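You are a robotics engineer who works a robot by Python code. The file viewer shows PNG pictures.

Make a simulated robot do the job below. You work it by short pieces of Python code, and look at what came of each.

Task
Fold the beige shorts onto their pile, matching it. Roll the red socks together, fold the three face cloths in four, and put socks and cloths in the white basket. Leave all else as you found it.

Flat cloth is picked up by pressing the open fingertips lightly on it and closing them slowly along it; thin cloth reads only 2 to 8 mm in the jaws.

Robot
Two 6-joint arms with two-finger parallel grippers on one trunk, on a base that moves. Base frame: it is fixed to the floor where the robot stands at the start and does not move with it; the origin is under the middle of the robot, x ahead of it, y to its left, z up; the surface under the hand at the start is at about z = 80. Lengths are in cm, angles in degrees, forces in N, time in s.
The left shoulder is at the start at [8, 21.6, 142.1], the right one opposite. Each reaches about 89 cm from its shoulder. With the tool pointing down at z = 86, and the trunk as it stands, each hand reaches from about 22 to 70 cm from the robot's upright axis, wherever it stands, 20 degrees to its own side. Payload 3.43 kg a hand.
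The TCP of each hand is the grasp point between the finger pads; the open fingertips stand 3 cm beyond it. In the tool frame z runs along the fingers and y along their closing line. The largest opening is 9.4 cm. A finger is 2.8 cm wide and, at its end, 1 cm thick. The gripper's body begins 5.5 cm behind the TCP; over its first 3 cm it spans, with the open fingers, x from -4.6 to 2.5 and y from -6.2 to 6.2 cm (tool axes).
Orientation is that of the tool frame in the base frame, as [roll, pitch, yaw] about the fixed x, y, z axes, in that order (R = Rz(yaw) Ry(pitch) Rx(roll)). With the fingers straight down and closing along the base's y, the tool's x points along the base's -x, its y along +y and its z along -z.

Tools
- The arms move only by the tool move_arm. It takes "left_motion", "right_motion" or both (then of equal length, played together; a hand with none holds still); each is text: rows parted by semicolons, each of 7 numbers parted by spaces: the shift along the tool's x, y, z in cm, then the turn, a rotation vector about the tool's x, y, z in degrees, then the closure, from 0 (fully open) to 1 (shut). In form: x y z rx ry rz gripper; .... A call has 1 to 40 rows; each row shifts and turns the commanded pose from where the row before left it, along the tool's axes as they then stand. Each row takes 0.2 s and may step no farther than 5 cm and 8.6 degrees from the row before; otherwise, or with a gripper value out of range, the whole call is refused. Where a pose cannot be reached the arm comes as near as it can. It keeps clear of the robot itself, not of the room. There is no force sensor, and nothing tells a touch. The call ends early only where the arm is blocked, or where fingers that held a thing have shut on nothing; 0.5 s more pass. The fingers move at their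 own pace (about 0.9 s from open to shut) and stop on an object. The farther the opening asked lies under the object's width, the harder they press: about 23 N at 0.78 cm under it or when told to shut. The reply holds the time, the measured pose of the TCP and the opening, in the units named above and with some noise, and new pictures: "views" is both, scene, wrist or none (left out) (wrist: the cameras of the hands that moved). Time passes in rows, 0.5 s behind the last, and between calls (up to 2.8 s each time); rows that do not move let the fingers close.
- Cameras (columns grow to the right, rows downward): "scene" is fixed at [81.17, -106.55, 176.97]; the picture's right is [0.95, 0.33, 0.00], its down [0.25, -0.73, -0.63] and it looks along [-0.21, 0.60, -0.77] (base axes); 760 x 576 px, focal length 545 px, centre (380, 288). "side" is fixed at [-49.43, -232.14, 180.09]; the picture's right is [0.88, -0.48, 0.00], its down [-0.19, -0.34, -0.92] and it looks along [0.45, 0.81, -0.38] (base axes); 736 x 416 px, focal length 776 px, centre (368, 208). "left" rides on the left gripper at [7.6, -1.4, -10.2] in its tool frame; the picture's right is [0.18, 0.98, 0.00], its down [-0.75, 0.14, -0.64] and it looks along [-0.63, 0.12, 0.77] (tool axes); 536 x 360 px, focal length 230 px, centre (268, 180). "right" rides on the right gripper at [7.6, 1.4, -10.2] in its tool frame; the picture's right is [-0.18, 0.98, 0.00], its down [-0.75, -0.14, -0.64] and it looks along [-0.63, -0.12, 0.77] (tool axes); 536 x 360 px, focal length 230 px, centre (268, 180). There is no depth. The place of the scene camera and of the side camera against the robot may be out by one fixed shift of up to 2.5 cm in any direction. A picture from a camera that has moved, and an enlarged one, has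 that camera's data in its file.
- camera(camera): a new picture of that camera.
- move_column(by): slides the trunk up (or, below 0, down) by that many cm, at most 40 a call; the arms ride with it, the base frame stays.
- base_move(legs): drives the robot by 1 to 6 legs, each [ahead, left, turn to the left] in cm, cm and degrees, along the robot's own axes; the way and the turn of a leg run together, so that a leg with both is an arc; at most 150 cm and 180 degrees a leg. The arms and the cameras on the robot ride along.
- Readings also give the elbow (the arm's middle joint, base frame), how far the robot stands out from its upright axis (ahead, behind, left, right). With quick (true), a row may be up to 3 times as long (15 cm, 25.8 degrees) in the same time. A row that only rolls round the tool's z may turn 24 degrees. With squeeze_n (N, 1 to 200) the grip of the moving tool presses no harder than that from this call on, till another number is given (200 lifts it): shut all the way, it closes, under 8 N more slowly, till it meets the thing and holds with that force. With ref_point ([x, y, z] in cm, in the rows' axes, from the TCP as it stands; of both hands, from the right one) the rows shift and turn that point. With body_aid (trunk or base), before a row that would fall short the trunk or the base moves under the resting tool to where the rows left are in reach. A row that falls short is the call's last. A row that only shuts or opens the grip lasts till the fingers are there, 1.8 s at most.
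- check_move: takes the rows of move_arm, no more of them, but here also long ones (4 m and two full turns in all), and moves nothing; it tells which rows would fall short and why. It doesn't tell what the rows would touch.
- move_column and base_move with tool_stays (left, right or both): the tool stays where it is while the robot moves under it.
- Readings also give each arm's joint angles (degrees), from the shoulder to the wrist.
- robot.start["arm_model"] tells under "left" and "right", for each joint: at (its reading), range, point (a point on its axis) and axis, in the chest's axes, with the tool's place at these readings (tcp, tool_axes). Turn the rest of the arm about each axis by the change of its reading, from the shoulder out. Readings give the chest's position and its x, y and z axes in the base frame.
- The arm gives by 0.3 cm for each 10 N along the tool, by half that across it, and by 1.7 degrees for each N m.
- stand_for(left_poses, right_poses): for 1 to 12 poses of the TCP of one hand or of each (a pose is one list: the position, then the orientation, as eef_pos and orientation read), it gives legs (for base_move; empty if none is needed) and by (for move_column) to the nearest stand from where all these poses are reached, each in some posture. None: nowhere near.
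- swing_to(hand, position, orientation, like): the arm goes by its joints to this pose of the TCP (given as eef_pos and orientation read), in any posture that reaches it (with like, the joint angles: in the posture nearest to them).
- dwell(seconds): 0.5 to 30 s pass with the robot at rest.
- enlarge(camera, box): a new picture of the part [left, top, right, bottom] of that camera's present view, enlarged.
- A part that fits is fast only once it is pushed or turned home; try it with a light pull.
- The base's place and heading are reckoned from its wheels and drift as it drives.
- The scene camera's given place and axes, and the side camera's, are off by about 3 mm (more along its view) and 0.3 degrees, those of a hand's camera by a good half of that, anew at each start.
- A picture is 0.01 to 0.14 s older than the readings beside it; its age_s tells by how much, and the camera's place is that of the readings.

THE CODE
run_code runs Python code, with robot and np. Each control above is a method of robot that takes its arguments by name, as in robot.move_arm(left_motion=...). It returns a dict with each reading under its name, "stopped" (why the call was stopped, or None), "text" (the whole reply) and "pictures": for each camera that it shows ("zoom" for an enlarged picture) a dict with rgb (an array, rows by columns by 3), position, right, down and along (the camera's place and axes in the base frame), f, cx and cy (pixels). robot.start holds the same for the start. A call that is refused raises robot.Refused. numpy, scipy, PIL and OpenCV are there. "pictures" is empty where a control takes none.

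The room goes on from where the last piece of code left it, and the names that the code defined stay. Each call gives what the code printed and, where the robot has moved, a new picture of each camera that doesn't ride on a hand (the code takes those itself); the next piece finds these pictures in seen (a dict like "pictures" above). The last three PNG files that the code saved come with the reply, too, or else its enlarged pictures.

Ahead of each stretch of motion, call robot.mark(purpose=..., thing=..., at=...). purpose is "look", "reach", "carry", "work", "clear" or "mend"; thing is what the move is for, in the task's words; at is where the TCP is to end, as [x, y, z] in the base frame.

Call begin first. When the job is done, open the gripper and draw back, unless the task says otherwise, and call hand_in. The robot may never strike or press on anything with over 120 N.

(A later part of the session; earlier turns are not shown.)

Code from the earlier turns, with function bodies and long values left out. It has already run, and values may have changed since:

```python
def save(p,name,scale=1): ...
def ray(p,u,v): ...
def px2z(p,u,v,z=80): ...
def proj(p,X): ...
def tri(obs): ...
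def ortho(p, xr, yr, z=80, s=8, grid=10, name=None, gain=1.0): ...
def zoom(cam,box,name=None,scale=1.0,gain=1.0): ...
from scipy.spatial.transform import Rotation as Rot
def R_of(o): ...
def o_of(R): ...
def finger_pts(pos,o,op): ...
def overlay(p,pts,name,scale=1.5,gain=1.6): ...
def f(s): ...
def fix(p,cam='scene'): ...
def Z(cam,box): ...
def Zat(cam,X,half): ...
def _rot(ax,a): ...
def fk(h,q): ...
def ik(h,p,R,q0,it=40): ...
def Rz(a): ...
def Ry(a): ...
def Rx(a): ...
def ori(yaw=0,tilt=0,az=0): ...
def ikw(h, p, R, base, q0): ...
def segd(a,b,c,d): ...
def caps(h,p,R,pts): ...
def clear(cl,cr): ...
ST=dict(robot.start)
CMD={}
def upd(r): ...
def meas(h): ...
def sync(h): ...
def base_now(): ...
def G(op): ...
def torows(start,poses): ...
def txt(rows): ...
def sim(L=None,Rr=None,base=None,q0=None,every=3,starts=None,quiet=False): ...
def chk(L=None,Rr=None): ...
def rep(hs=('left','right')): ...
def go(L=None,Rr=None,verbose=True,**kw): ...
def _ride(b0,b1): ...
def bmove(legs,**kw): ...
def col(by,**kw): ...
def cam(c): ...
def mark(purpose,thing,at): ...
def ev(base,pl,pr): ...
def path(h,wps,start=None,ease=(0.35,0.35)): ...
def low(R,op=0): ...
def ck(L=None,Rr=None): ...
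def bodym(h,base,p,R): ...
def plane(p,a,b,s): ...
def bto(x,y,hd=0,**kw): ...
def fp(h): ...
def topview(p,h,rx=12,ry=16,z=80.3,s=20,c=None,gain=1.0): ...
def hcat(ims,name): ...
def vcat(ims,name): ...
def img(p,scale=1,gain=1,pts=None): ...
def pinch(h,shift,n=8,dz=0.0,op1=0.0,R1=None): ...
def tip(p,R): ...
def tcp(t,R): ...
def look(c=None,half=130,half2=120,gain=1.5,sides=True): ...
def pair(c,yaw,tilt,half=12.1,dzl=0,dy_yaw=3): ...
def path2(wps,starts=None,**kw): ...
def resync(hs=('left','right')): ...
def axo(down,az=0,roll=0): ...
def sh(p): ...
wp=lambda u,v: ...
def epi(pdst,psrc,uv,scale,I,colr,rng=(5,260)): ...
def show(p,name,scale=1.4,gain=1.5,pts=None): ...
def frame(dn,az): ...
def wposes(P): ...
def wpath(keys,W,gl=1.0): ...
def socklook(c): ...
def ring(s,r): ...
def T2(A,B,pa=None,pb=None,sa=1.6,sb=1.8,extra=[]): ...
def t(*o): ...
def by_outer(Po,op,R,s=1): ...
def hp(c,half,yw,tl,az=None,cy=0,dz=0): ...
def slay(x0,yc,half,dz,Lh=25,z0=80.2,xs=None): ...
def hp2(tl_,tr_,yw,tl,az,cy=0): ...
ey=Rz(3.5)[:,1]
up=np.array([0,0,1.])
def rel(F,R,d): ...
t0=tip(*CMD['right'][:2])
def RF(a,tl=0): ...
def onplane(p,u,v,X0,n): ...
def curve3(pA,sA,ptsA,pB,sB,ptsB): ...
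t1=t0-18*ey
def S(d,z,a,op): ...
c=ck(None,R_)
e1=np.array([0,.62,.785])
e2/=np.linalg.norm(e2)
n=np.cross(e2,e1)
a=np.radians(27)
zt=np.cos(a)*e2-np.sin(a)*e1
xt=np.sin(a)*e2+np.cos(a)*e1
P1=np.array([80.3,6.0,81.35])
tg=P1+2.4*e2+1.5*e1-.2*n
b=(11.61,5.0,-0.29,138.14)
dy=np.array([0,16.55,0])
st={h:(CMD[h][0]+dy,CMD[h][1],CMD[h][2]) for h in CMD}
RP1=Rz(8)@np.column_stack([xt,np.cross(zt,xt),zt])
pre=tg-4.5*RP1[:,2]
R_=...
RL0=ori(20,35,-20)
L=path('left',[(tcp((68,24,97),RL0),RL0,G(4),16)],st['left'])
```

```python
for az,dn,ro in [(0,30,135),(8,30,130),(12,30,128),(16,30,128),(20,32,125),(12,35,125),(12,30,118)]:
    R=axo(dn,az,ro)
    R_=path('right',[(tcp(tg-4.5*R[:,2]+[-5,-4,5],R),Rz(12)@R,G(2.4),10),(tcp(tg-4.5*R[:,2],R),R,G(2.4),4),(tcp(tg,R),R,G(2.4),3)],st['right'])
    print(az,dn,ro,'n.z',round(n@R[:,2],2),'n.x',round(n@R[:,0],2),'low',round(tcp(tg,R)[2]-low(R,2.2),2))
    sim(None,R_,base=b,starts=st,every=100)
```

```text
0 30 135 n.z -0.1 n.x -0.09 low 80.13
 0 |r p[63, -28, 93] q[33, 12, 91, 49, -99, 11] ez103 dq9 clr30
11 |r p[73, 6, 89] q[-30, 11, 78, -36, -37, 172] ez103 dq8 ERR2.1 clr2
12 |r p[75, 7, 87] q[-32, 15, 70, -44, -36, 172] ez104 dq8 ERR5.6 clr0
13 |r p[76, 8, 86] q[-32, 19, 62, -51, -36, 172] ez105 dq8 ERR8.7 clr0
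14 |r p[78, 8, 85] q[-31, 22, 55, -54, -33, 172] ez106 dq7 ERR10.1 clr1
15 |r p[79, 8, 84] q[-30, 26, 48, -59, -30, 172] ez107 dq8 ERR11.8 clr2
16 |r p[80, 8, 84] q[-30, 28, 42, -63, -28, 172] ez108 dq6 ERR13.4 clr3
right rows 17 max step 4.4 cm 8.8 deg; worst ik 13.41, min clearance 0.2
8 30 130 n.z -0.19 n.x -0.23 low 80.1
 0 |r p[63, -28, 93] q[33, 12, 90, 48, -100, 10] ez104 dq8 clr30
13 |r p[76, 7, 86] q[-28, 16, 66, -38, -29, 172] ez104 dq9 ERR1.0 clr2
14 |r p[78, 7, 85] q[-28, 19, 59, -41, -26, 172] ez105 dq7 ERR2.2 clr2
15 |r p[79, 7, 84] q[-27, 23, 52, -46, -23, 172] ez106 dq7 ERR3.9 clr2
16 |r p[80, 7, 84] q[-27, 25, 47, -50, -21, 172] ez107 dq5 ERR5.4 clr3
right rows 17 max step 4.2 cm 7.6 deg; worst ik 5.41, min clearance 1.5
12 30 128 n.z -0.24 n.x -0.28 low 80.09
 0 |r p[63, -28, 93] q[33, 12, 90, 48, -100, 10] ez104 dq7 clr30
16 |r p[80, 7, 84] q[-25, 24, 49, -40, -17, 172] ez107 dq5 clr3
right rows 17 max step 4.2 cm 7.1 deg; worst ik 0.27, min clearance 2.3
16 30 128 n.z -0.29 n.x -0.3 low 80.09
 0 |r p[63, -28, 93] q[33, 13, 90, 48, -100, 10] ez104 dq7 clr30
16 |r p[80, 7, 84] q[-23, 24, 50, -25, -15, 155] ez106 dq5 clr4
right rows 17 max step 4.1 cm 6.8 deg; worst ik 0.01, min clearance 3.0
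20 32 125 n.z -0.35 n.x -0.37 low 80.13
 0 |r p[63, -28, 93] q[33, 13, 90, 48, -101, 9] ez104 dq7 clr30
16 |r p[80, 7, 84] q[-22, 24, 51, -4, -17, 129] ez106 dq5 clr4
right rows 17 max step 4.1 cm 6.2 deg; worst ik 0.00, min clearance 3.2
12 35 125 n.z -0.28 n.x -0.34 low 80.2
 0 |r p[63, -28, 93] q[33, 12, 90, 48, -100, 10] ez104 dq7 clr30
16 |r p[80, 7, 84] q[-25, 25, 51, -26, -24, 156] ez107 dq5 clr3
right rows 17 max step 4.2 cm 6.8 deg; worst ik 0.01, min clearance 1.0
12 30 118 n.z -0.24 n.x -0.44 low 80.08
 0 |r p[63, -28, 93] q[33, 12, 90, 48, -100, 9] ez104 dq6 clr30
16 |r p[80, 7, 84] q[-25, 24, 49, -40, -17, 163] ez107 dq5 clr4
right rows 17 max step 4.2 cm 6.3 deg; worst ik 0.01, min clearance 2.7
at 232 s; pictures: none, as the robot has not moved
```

```python
RP1=axo(31,17,131)
R=RP1
R_=path('right',[(tcp(tg-4.5*R[:,2]+[-4,-6,5],R),Rz(12)@R,G(2.6),10),(tcp(tg-4.5*R[:,2],R),R,G(2.6),4),(tcp(tg,R),R,G(2.6),3)],st['right'])
for tp_,RL0 in [((76,26,97),ori(35,35,-10)),((72,27,100),ori(45,40,-25)),((74,24,100),ori(45,40,-25))]:
    L=path('left',[(tcp(tp_,RL0),RL0,G(3),14)],st['left']);L+=[L[-1]]*3
    sim(L,R_,base=b,starts=st,every=8)
```

```text
0 |l p[73, 20, 95] q[-8, 20, 93, -2, -92, 15] ez105 dq1 |r p[63, -28, 93] q[33, 13, 90, 48, -100, 10] ez104 dq7 clr30
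 8 |l p[74, 24, 98] q[-1, 17, 100, 4, -88, 26] ez105 dq1 |r p[71, -3, 91] q[-7, 3, 94, 31, -45, 89] ez102 dq13 clr17
16 |l p[74, 26, 99] q[3, 16, 103, 7, -84, 34] ez104 dq0 |r p[80, 7, 84] q[-23, 24, 50, -18, -16, 151] ez106 dq5 clr12
left rows 17 max step 0.8 cm 2.5 deg; right rows 17 max step 3.8 cm 7.0 deg; worst ik 0.01, min clearance 11.7
 0 |l p[73, 20, 95] q[-7, 20, 93, -1, -92, 15] ez105 dq2 |r p[63, -28, 93] q[33, 13, 90, 48, -100, 10] ez104 dq7 clr30
 8 |l p[71, 25, 100] q[4, 14, 107, 14, -93, 30] ez104 dq2 |r p[71, -3, 91] q[-7, 3, 94, 31, -45, 89] ez102 dq13 clr19
16 |l p[70, 28, 102] q[10, 11, 112, 22, -89, 41] ez103 dq0 |r p[80, 7, 84] q[-23, 24, 50, -18, -16, 151] ez106 dq5 clr14
left rows 17 max step 1.1 cm 3.5 deg; right rows 17 max step 3.8 cm 7.0 deg; worst ik 0.01, min clearance 13.5
 0 |l p[73, 20, 95] q[-7, 20, 93, -1, -92, 15] ez105 dq2 |r p[63, -28, 93] q[33, 13, 90, 48, -100, 10] ez104 dq7 clr30
 8 |l p[72, 23, 100] q[1, 16, 104, 12, -91, 33] ez104 dq2 |r p[71, -3, 91] q[-7, 3, 94, 31, -45, 89] ez102 dq13 clr17
16 |l p[72, 25, 102] q[6, 14, 109, 19, -87, 45] ez104 dq0 |r p[80, 7, 84] q[-23, 24, 50, -18, -16, 151] ez106 dq5 clr11
left rows 17 max step 0.9 cm 3.5 deg; right rows 17 max step 3.8 cm 7.0 deg; worst ik 0.01, min clearance 10.7
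at 232 s; pictures: none, as the robot has not moved
```

```python
mark('reach','pink face cloth',tcp(tg,RP1))
bto(11.9,5.0,0)
R=RP1;RL0=ori(35,35,-10)
R_=path('right',[(tcp(tg-4.5*R[:,2]+[-4,-6,5],R),Rz(12)@R,G(2.6),10),(tcp(tg-4.8*R[:,2],R),R,G(2.6),4)])
L=path('left',[(tcp((74,25,97),RL0),RL0,G(3),14)])
c=ck(L,R_);print(c)
if 'every row' in c:
    go(L,R_)
    pr=cam('right');pl=cam('left');hcat([img(pl,1.5,1.3),img(pr,1.5,1.3,fp('right'))],'c.png')
    ga,gb=look((80,8,83),63,62)
```

```text
left at [72.96 20.26 94.86] meas-cmd [0. 0. 0.] ang 0.0 open 4.41 q [-8.4, 20.5, 0.0, 92.0, -3.0, -92.9, 13.2]
right at [ 63.25 -28.71  93.17] meas-cmd [0. 0. 0.] ang 0.0 open 2.91 q [34.7, 15.0, 0.0, 88.0, 46.4, -104.0, 2.3]
t 234.2 base [11.76, 5.37, 0.0] chest [11.65, 5.41, 138.14]
every row is in reach
left at [72.37 25.3  99.46] meas-cmd [0.06 0.   0.  ] ang 0.4 open 2.91 q [0.7, 13.2, 0.0, 106.7, 6.3, -85.6, 35.9]
right at [76.16  5.6  86.  ] meas-cmd [-0.03  0.02 -0.07] ang 0.0 open 2.6 q [-22.8, 13.2, 0.0, 70.5, -11.9, -25.3, 144.9]
t 238.4 base [11.77, 5.34, 0.0] chest [11.65, 5.26, 138.14]
at 238 s; pictures: scene, side, c.png, a.png, b.png
```

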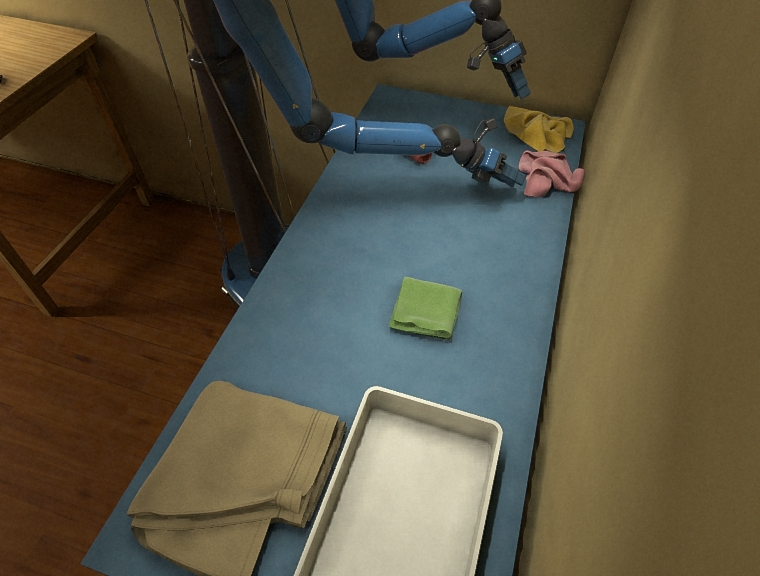

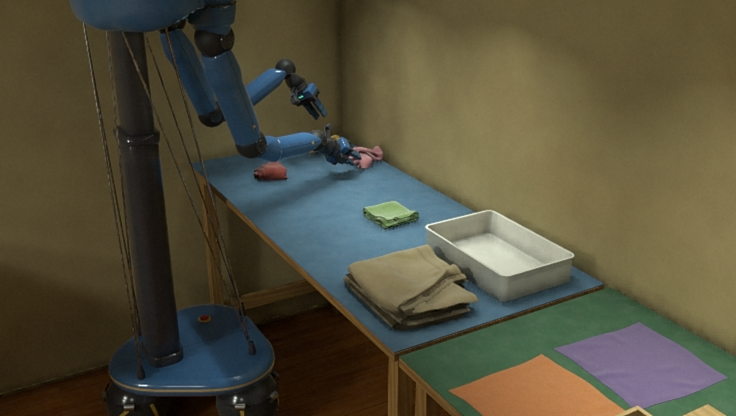

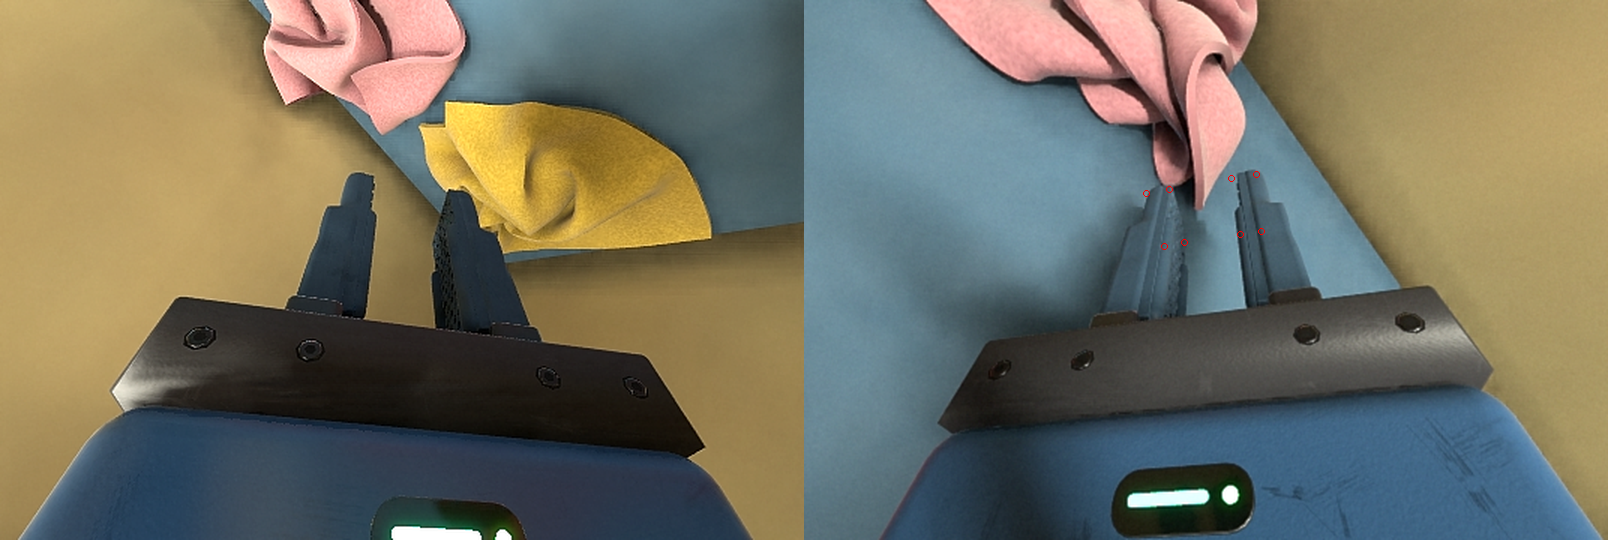

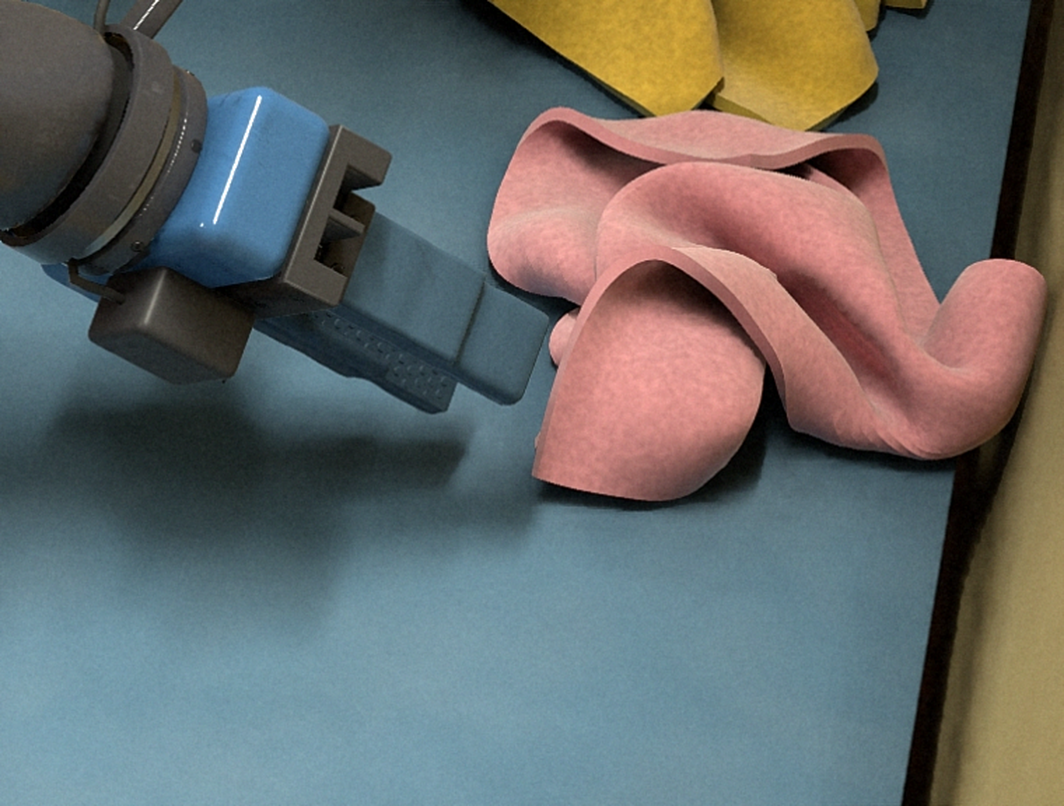

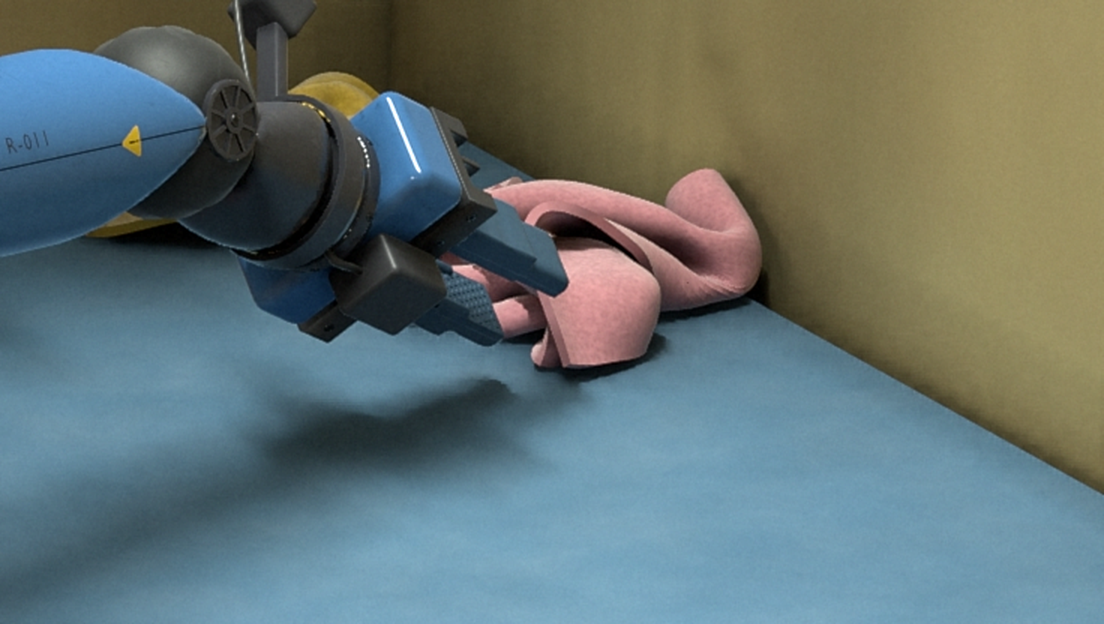

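```python
zr=Z('right',[200,20,320,160]);show(zr,'a.png',1.6,1.1)
A=sh(ga);B=sh(gb)
p,R=meas('right')[:2]
X,r=t((pr,1.5,1201-804,209),(A,1.4,532,477),(B,1.5,565,365));print(X,r,R.T@(X-p))
print(t((A,1.4,532,477),(B,1.5,565,365)))
for X in [P1,(80.35,6.87,82.44),(80.33,7.77,83.57),(80.41,8.58,84.26),(82.82,6.54,80.95),(79.98,8.21,80.83)]:
    print(X,np.round(R.T@(np.array(X)-p),2),np.round(proj(zr,X)*1.6))
show(A,'b.png',1.4,1.5,fp('right'));show(B,'c.png',1.5,1.5,fp('right'))
```

```text
[80.14  6.3  81.38] [0.58 0.2  0.62] [-1.61543932 -1.10764428  5.81706799]
(array([80.12,  7.13, 80.71]), array([0.22, 0.22]))
[80.3   6.   81.35] [-1.86 -0.88  5.89] [437. 514.]
(80.35, 6.87, 82.44) [-0.53 -0.6   5.59] [437. 459.]
(80.33, 7.77, 83.57) [ 0.84 -0.34  5.21] [435. 397.]
(80.41, 8.58, 84.26) [ 1.9  -0.26  5.13] [427. 339.]
(82.82, 6.54, 80.95) [-1.39  0.    8.3 ] [475. 429.]
(79.98, 8.21, 80.83) [-0.37 -2.53  6.45] [338. 447.]
at 238 s; pictures: a.png, b.png, c.png
```

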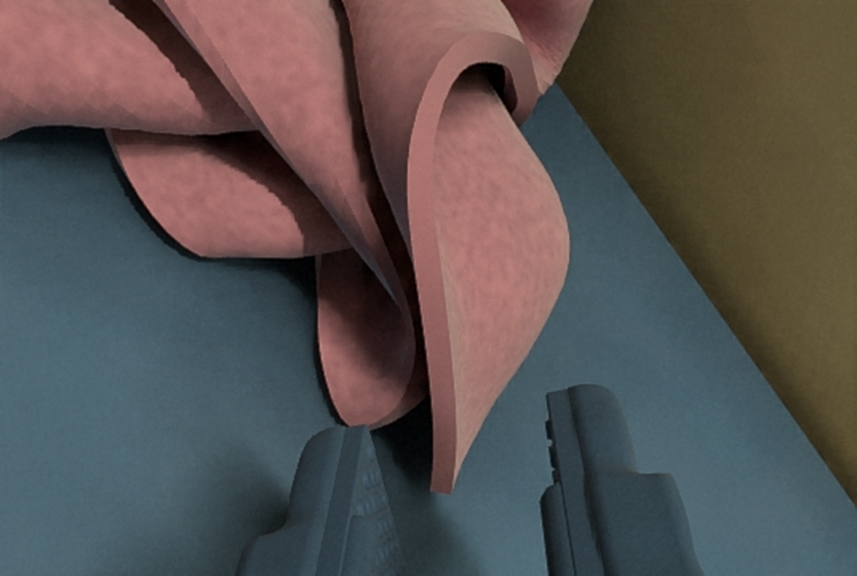

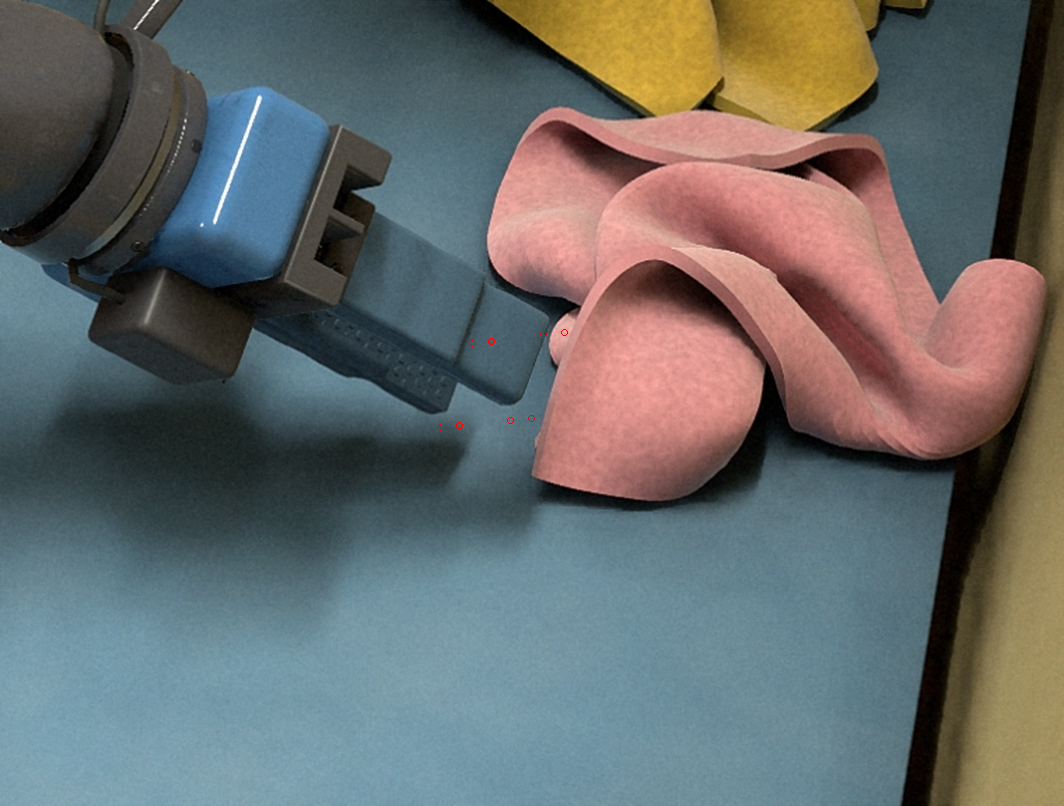

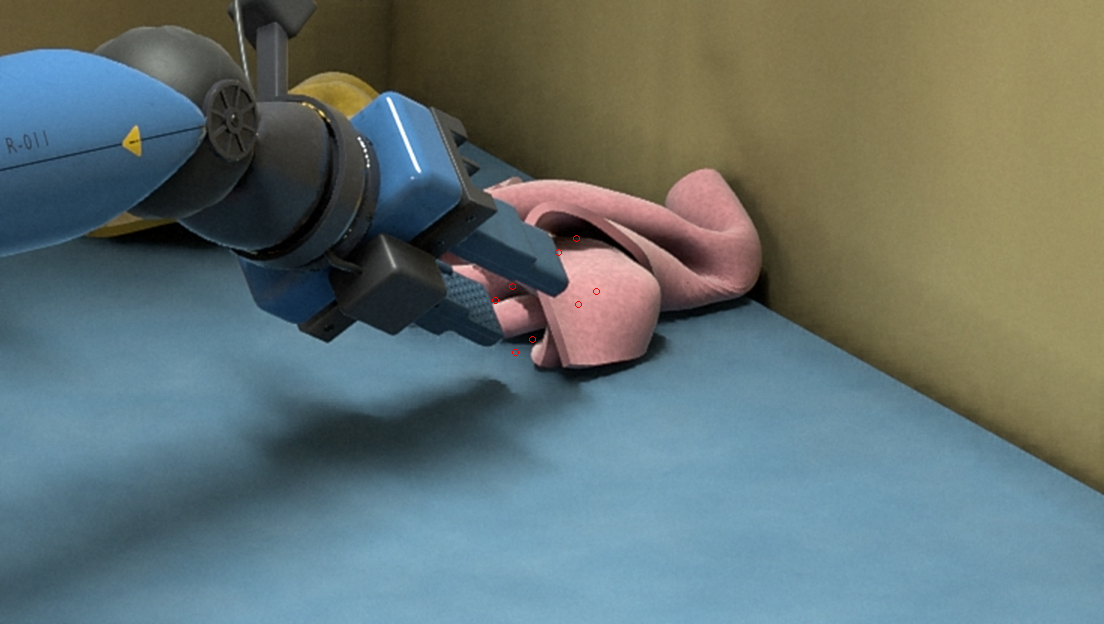

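```python
p0,R0,_=CMD['right']
R1=R0@Rz(9)
pA=p0+R0@np.array([-0.1,0.25,2.3])
R_=path('right',[(pA,R1,G(2.4),3)])
c=ck(None,R_);print(c,pA[2]-low(R1,2.4))
if 'every row' in c:
    go(None,R_)
    zr=Z('right',[200,60,330,190]);show(zr,'a.png',1.8,1.1)
    gb=Zat('side',(80,8,83),62);show(gb,'b.png',1.5,1.6)
```

```text
every row is in reach 81.53168290276896
right at [78.21  5.94 84.97] meas-cmd [ 0.   -0.   -0.02] ang 0.3 open 2.31 q [-22.1, 17.6, 0.0, 62.4, -11.9, -21.4, 153.6]
t 239.6 base [11.76, 5.34, 0.0] chest [11.64, 5.25, 138.14]
at 240 s; pictures: scene, side, a.png, b.png
```

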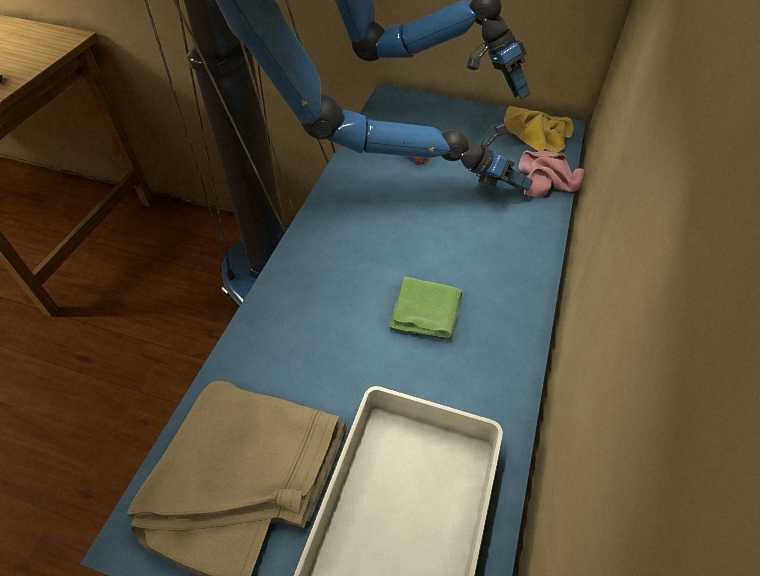

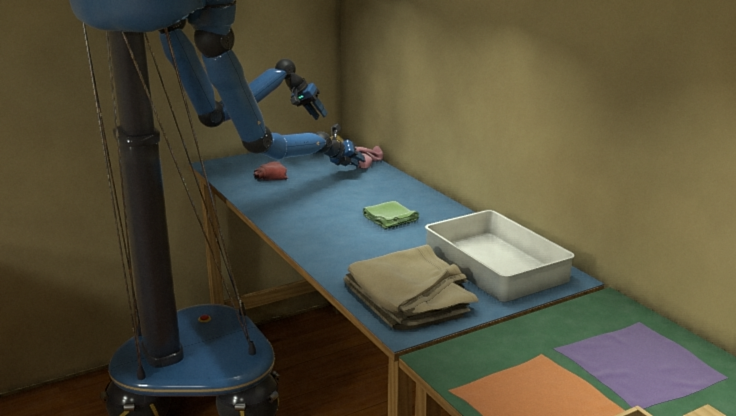

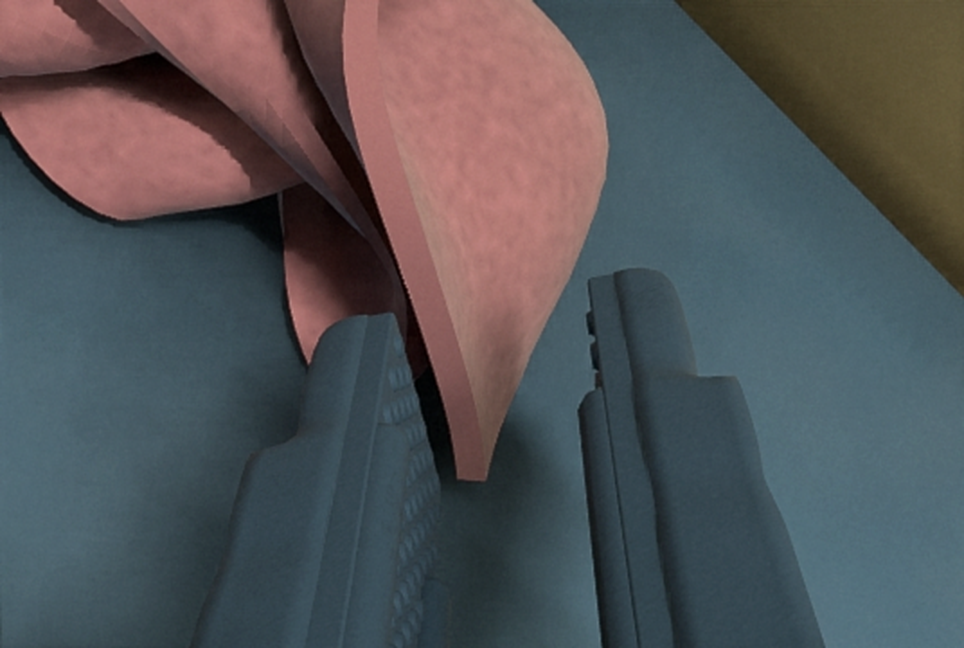

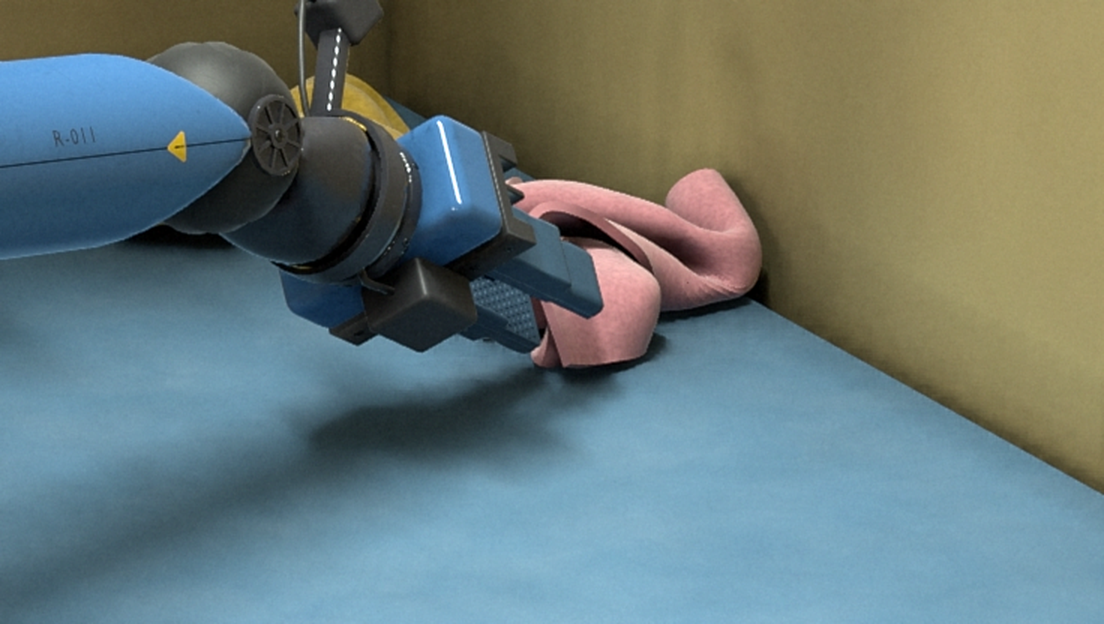

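```python
pB=pA+R1@np.array([-0.2,0.45,2.7])
print(pB,pB[2]-low(R1,2.4))
R_=path('right',[(pA+R1@np.array([-0.05,0.1,1.2]),R1,G(2.4),2),(pB,R1,G(2.4),2)])
pC=pB-0.35*R1[:,1]
R_+=[(pB,R1,G(1.6)),((pB+pC)/2,R1,G(0.8)),(pC,R1,1),(pC,R1,1)]
c=ck(None,R_);print(c)
if 'every row' in c:
    mark('reach','pink face cloth',pC)
    go(None,R_)
    zr=Z('right',[200,60,330,190]);show(zr,'a.png',1.8,1.1)
    gb=Zat('side',(80,8,83),62);show(gb,'b.png',1.5,1.6)
    ga=Zat('scene',(82,12,83),63);show(ga,'c.png',1.4,1.5)
```

```text
[80.62436244  6.1861215  83.71744315] 80.25769388515049
every row is in reach
right at [80.46  6.45 83.51] meas-cmd [ 0.02  0.04 -0.01] ang 0.2 open 0.32 q [-21.7, 23.5, 0.0, 50.5, -14.8, -15.6, 156.6]
t 242.2 base [11.77, 5.34, 0.0] chest [11.65, 5.25, 138.14]
at 242 s; pictures: scene, side, a.png, b.png, c.png
```

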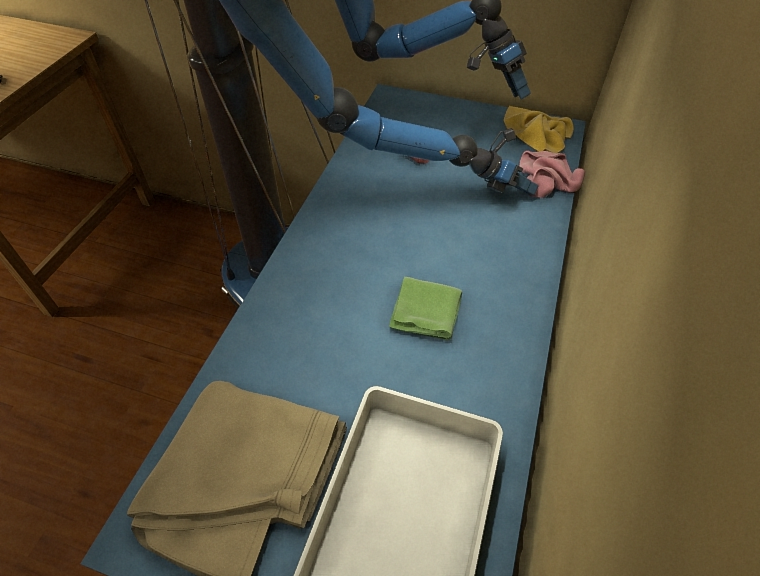

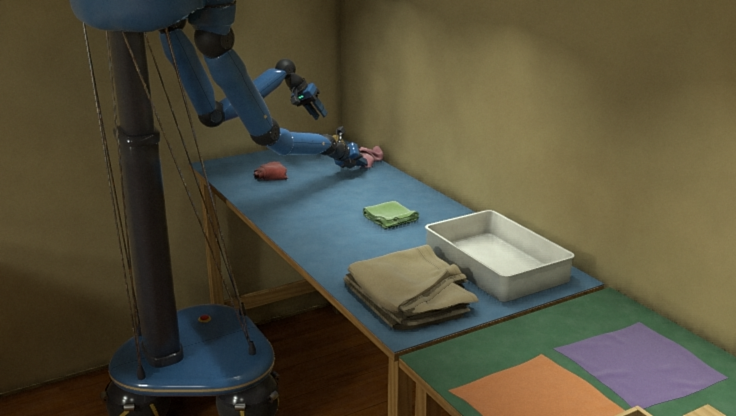

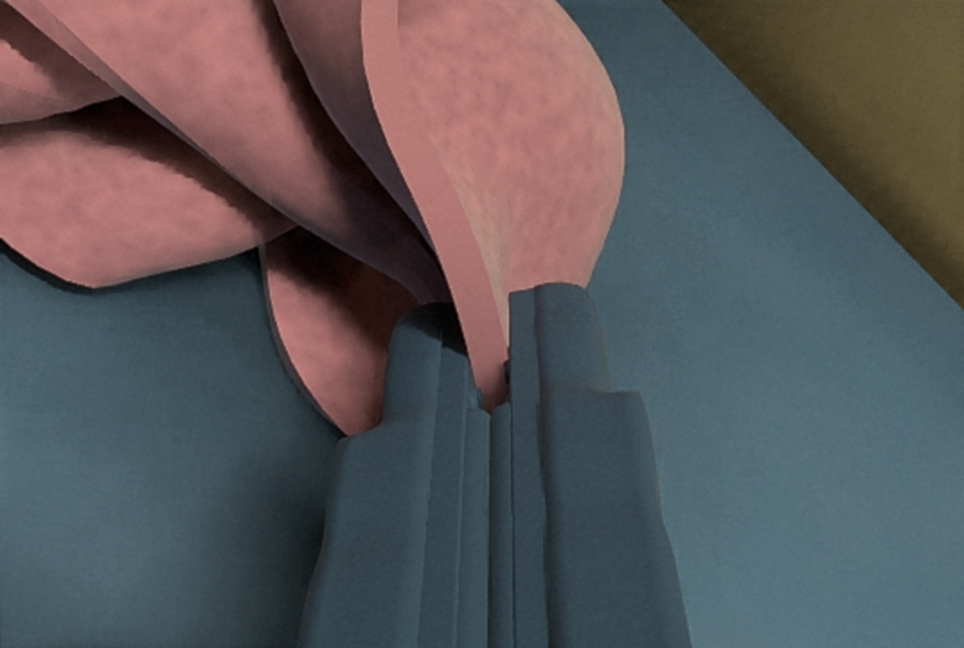

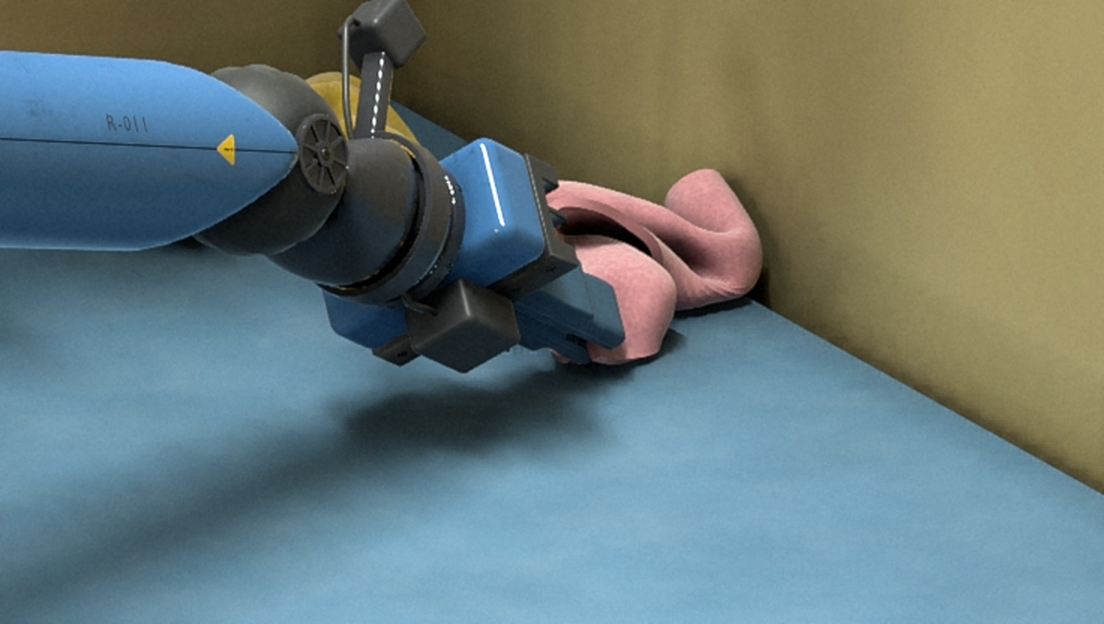

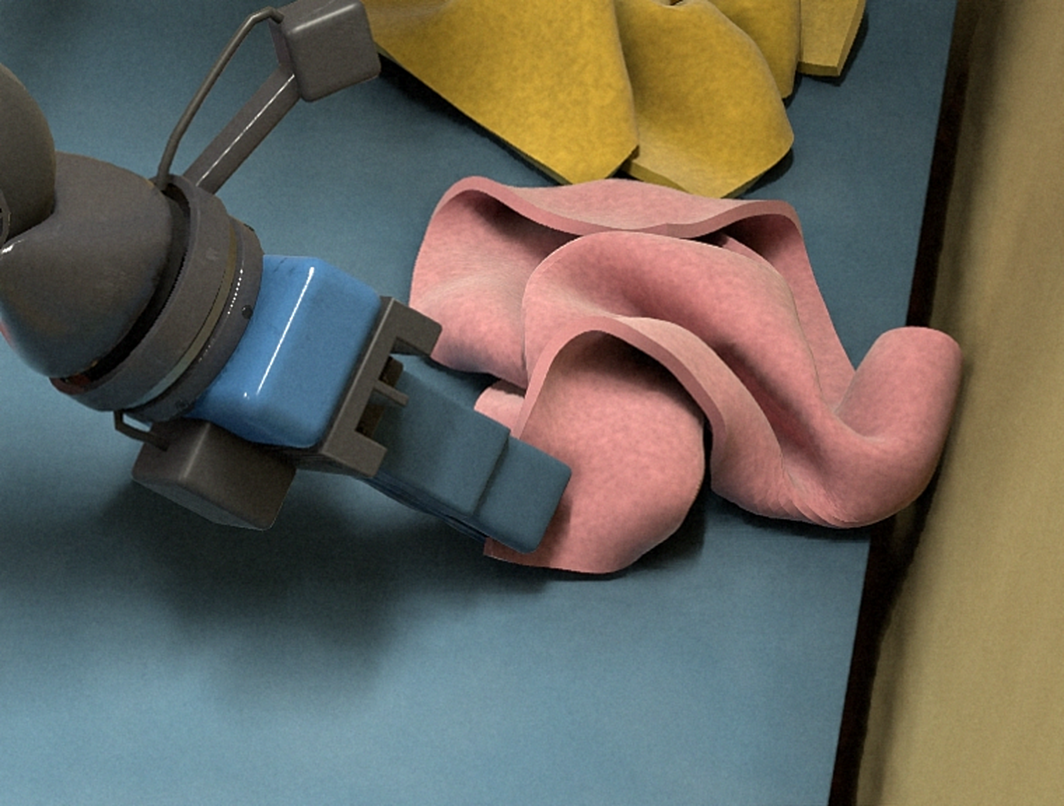

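```python
Ra=axo(35,12,110);Rb=axo(38,8,72)
R_=path('right',[(tcp((79,2,94),Ra),Ra,1,5),(tcp((70,-14,119),Rb),Rb,1,11)])
RLa=axo(35,-50,-140)
L=path('left',[(tcp((69,22,99),ori(50,38,-22)),ori(50,38,-22),G(3),4),(tcp((66,12,97),RLa),RLa,G(3.5),12)])
c=ck(L,R_);print(c);sim(L,R_)
```

```text
every row is in reach
 0 |l p[71, 25, 100] q[1, 12, 109, 8, -86, 40] ez103 dq4 |r p[80, 6, 85] q[-22, 21, 57, -13, -21, 149] ez106 dq8 clr11
 3 |l p[67, 23, 101] q[1, 6, 118, 14, -89, 53] ez103 dq5 |r p[77, 3, 93] q[-20, 13, 85, -8, -43, 126] ez104 dq8 clr11
 6 |l p[66, 20, 101] q[1, 5, 118, 20, -89, 65] ez102 dq4 |r p[75, -1, 101] q[-17, 10, 104, -5, -60, 109] ez103 dq6 clr10
 9 |l p[65, 18, 100] q[0, 3, 117, 27, -85, 76] ez102 dq3 |r p[72, -6, 109] q[-11, 11, 120, 0, -78, 93] ez103 dq6 clr13
12 |l p[65, 15, 99] q[-1, 1, 115, 33, -80, 85] ez102 dq3 |r p[69, -11, 116] q[-4, 15, 132, 4, -95, 80] ez104 dq5 clr18
15 |l p[64, 14, 99] q[0, -1, 113, 41, -74, 93] ez102 dq2 |r p[68, -14, 121] q[1, 21, 136, 7, -105, 69] ez106 dq3 clr23
left rows 16 max step 1.8 cm 4.7 deg; right rows 16 max step 3.4 cm 5.6 deg; worst ik 0.01, min clearance 10.2
at 242 s; pictures: scene, side
```

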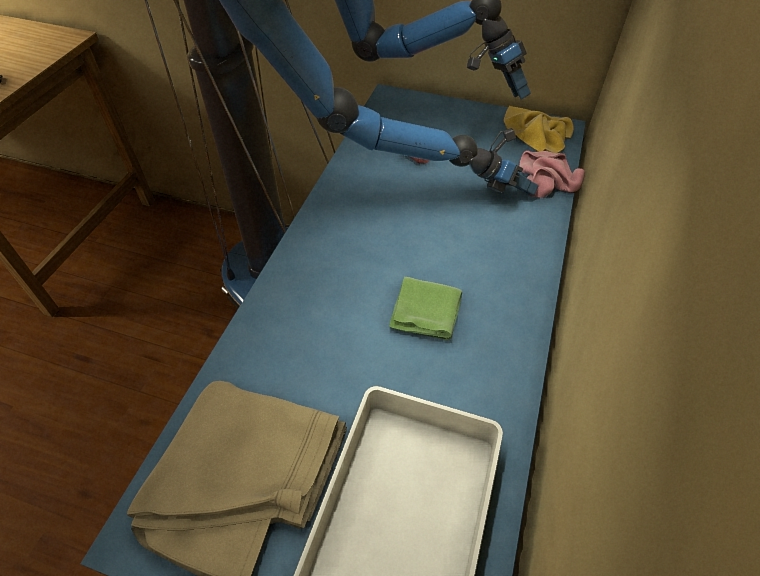

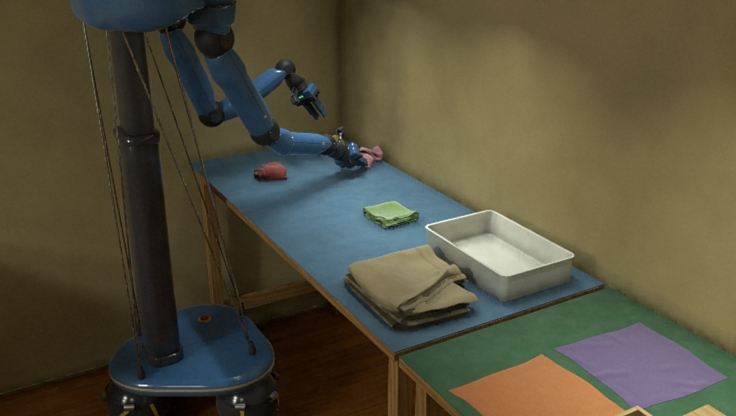

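```python
mark('carry','pink face cloth',R_[-1][0])
go(L,R_)
pr=cam('right');pl=cam('left');hcat([img(pl,1.5,1.3),img(pr,1.5,1.3)],'c.png')
ga,gb=look((70,-11,100),115,90)
```

```text
left at [64.45 13.88 98.7 ] meas-cmd [ 0.03 -0.   -0.02] ang 0.1 open 3.51 q [-0.1, -0.7, 0.0, 112.9, 40.8, -74.2, 92.6]
right at [ 67.65 -14.37 120.86] meas-cmd [-0.01 -0.04  0.01] ang 0.2 open 0.32 q [0.6, 21.0, 0.0, 136.5, 7.0, -105.9, 68.7]
t 245.9 base [11.76, 5.34, 0.0] chest [11.64, 5.25, 138.14]
at 248 s; pictures: scene, side, c.png, a.png, b.png
```

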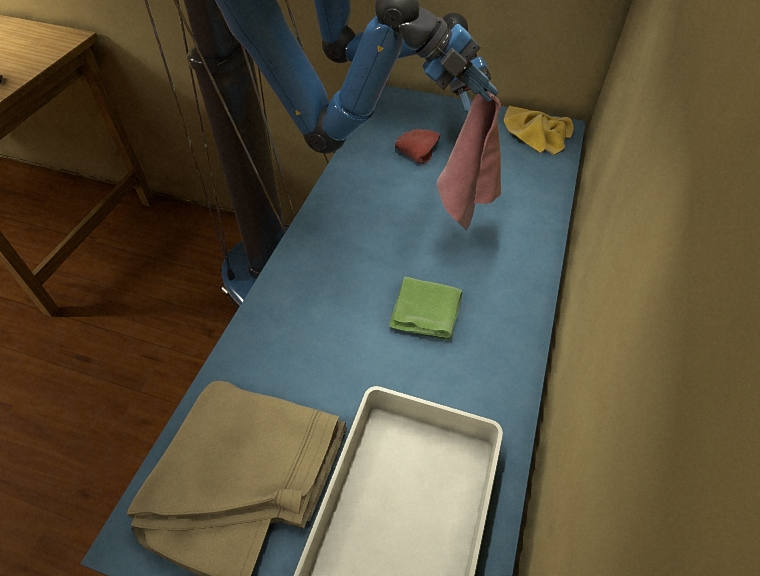

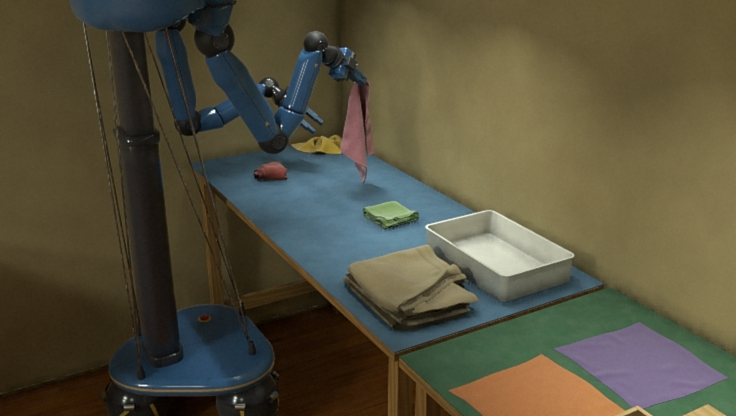

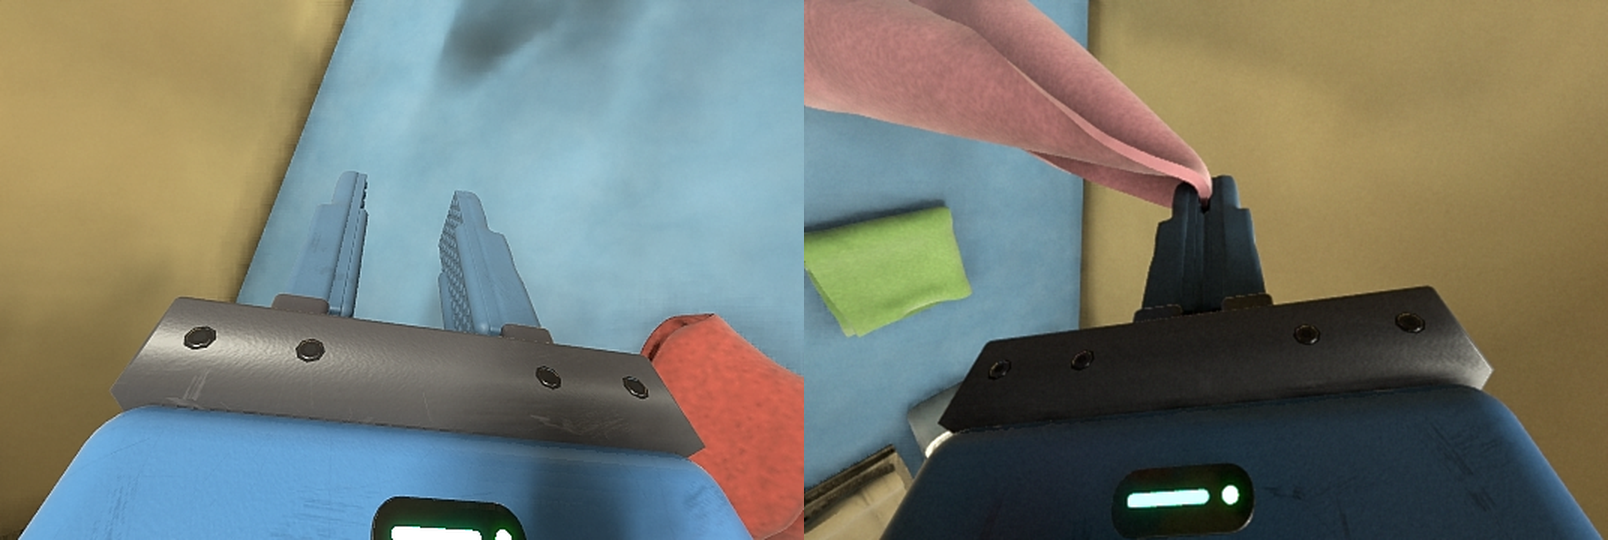

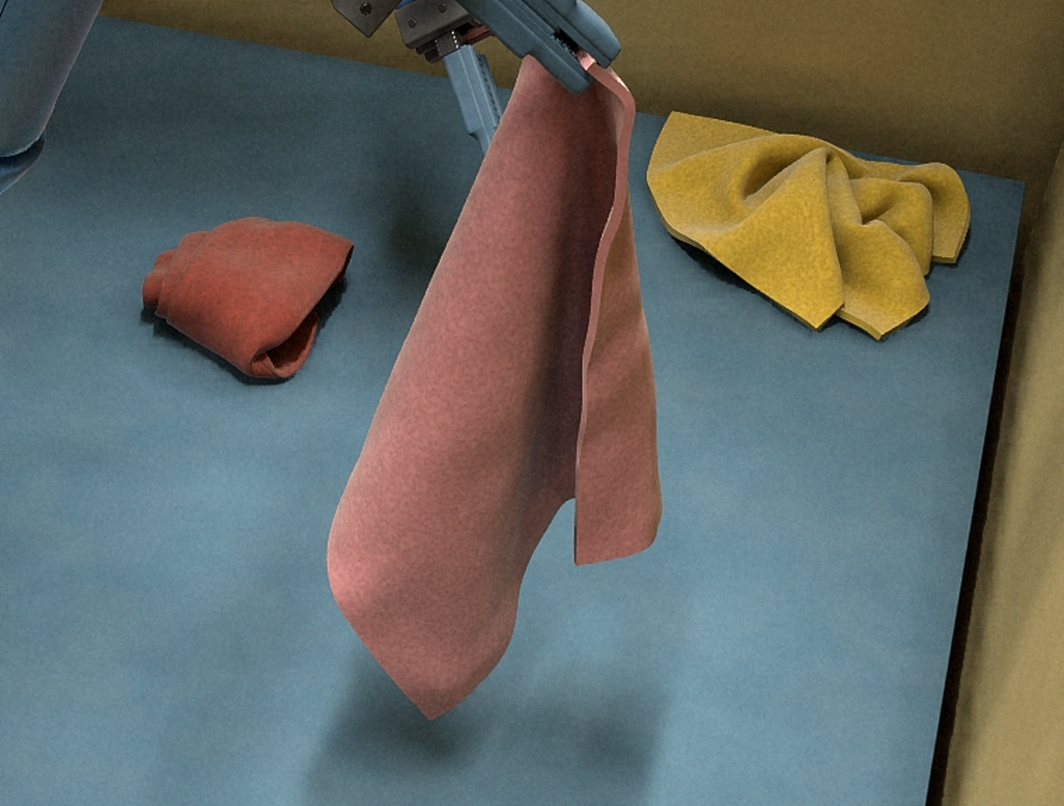

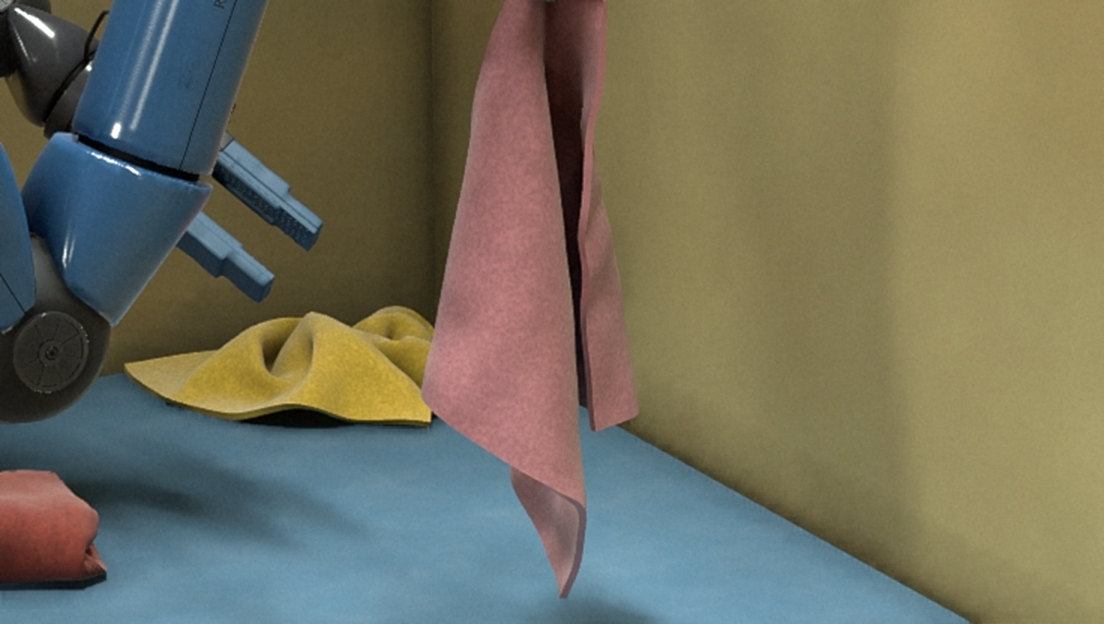

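```python
RLa=axo(10,-68,-172)
L=path('left',[(tcp((66,3,93.5),RLa),RLa,G(3.5),8)])
c=ck(L,None);print(c);sim(L,None)
if 'every row' in c:
    mark('reach','pink face cloth',L[-1][0])
    go(L,None)
    pr=cam('right');pl=cam('left');show(pl,'c.png',2,1.2)
    ga,gb=look((70,-11,100),115,90)
```

```text
every row is in reach
 0 |l p[64, 13, 98] q[0, 0, 111, 45, -74, 93] ez102 dq4 clr23
 3 |l p[65, 10, 96] q[-1, 1, 101, 59, -69, 91] ez102 dq5 clr25
 6 |l p[65, 6, 94] q[-3, 3, 88, 74, -64, 87] ez102 dq5 clr27
 7 |l p[65, 6, 94] q[-4, 4, 84, 80, -64, 85] ez102 dq5 clr27
left rows 8 max step 1.5 cm 4.8 deg; worst ik 0.00, min clearance 23.4
left at [64.94  5.69 93.97] meas-cmd [ 0.05 -0.05 -0.05] ang 0.2 open 3.51 q [-3.7, 3.9, 0.0, 84.2, 80.1, -64.3, 84.7]
t 252.4 base [11.77, 5.34, 0.0] chest [11.69, 5.25, 138.14]
at 254 s; pictures: scene, side, c.png, a.png, b.png
```

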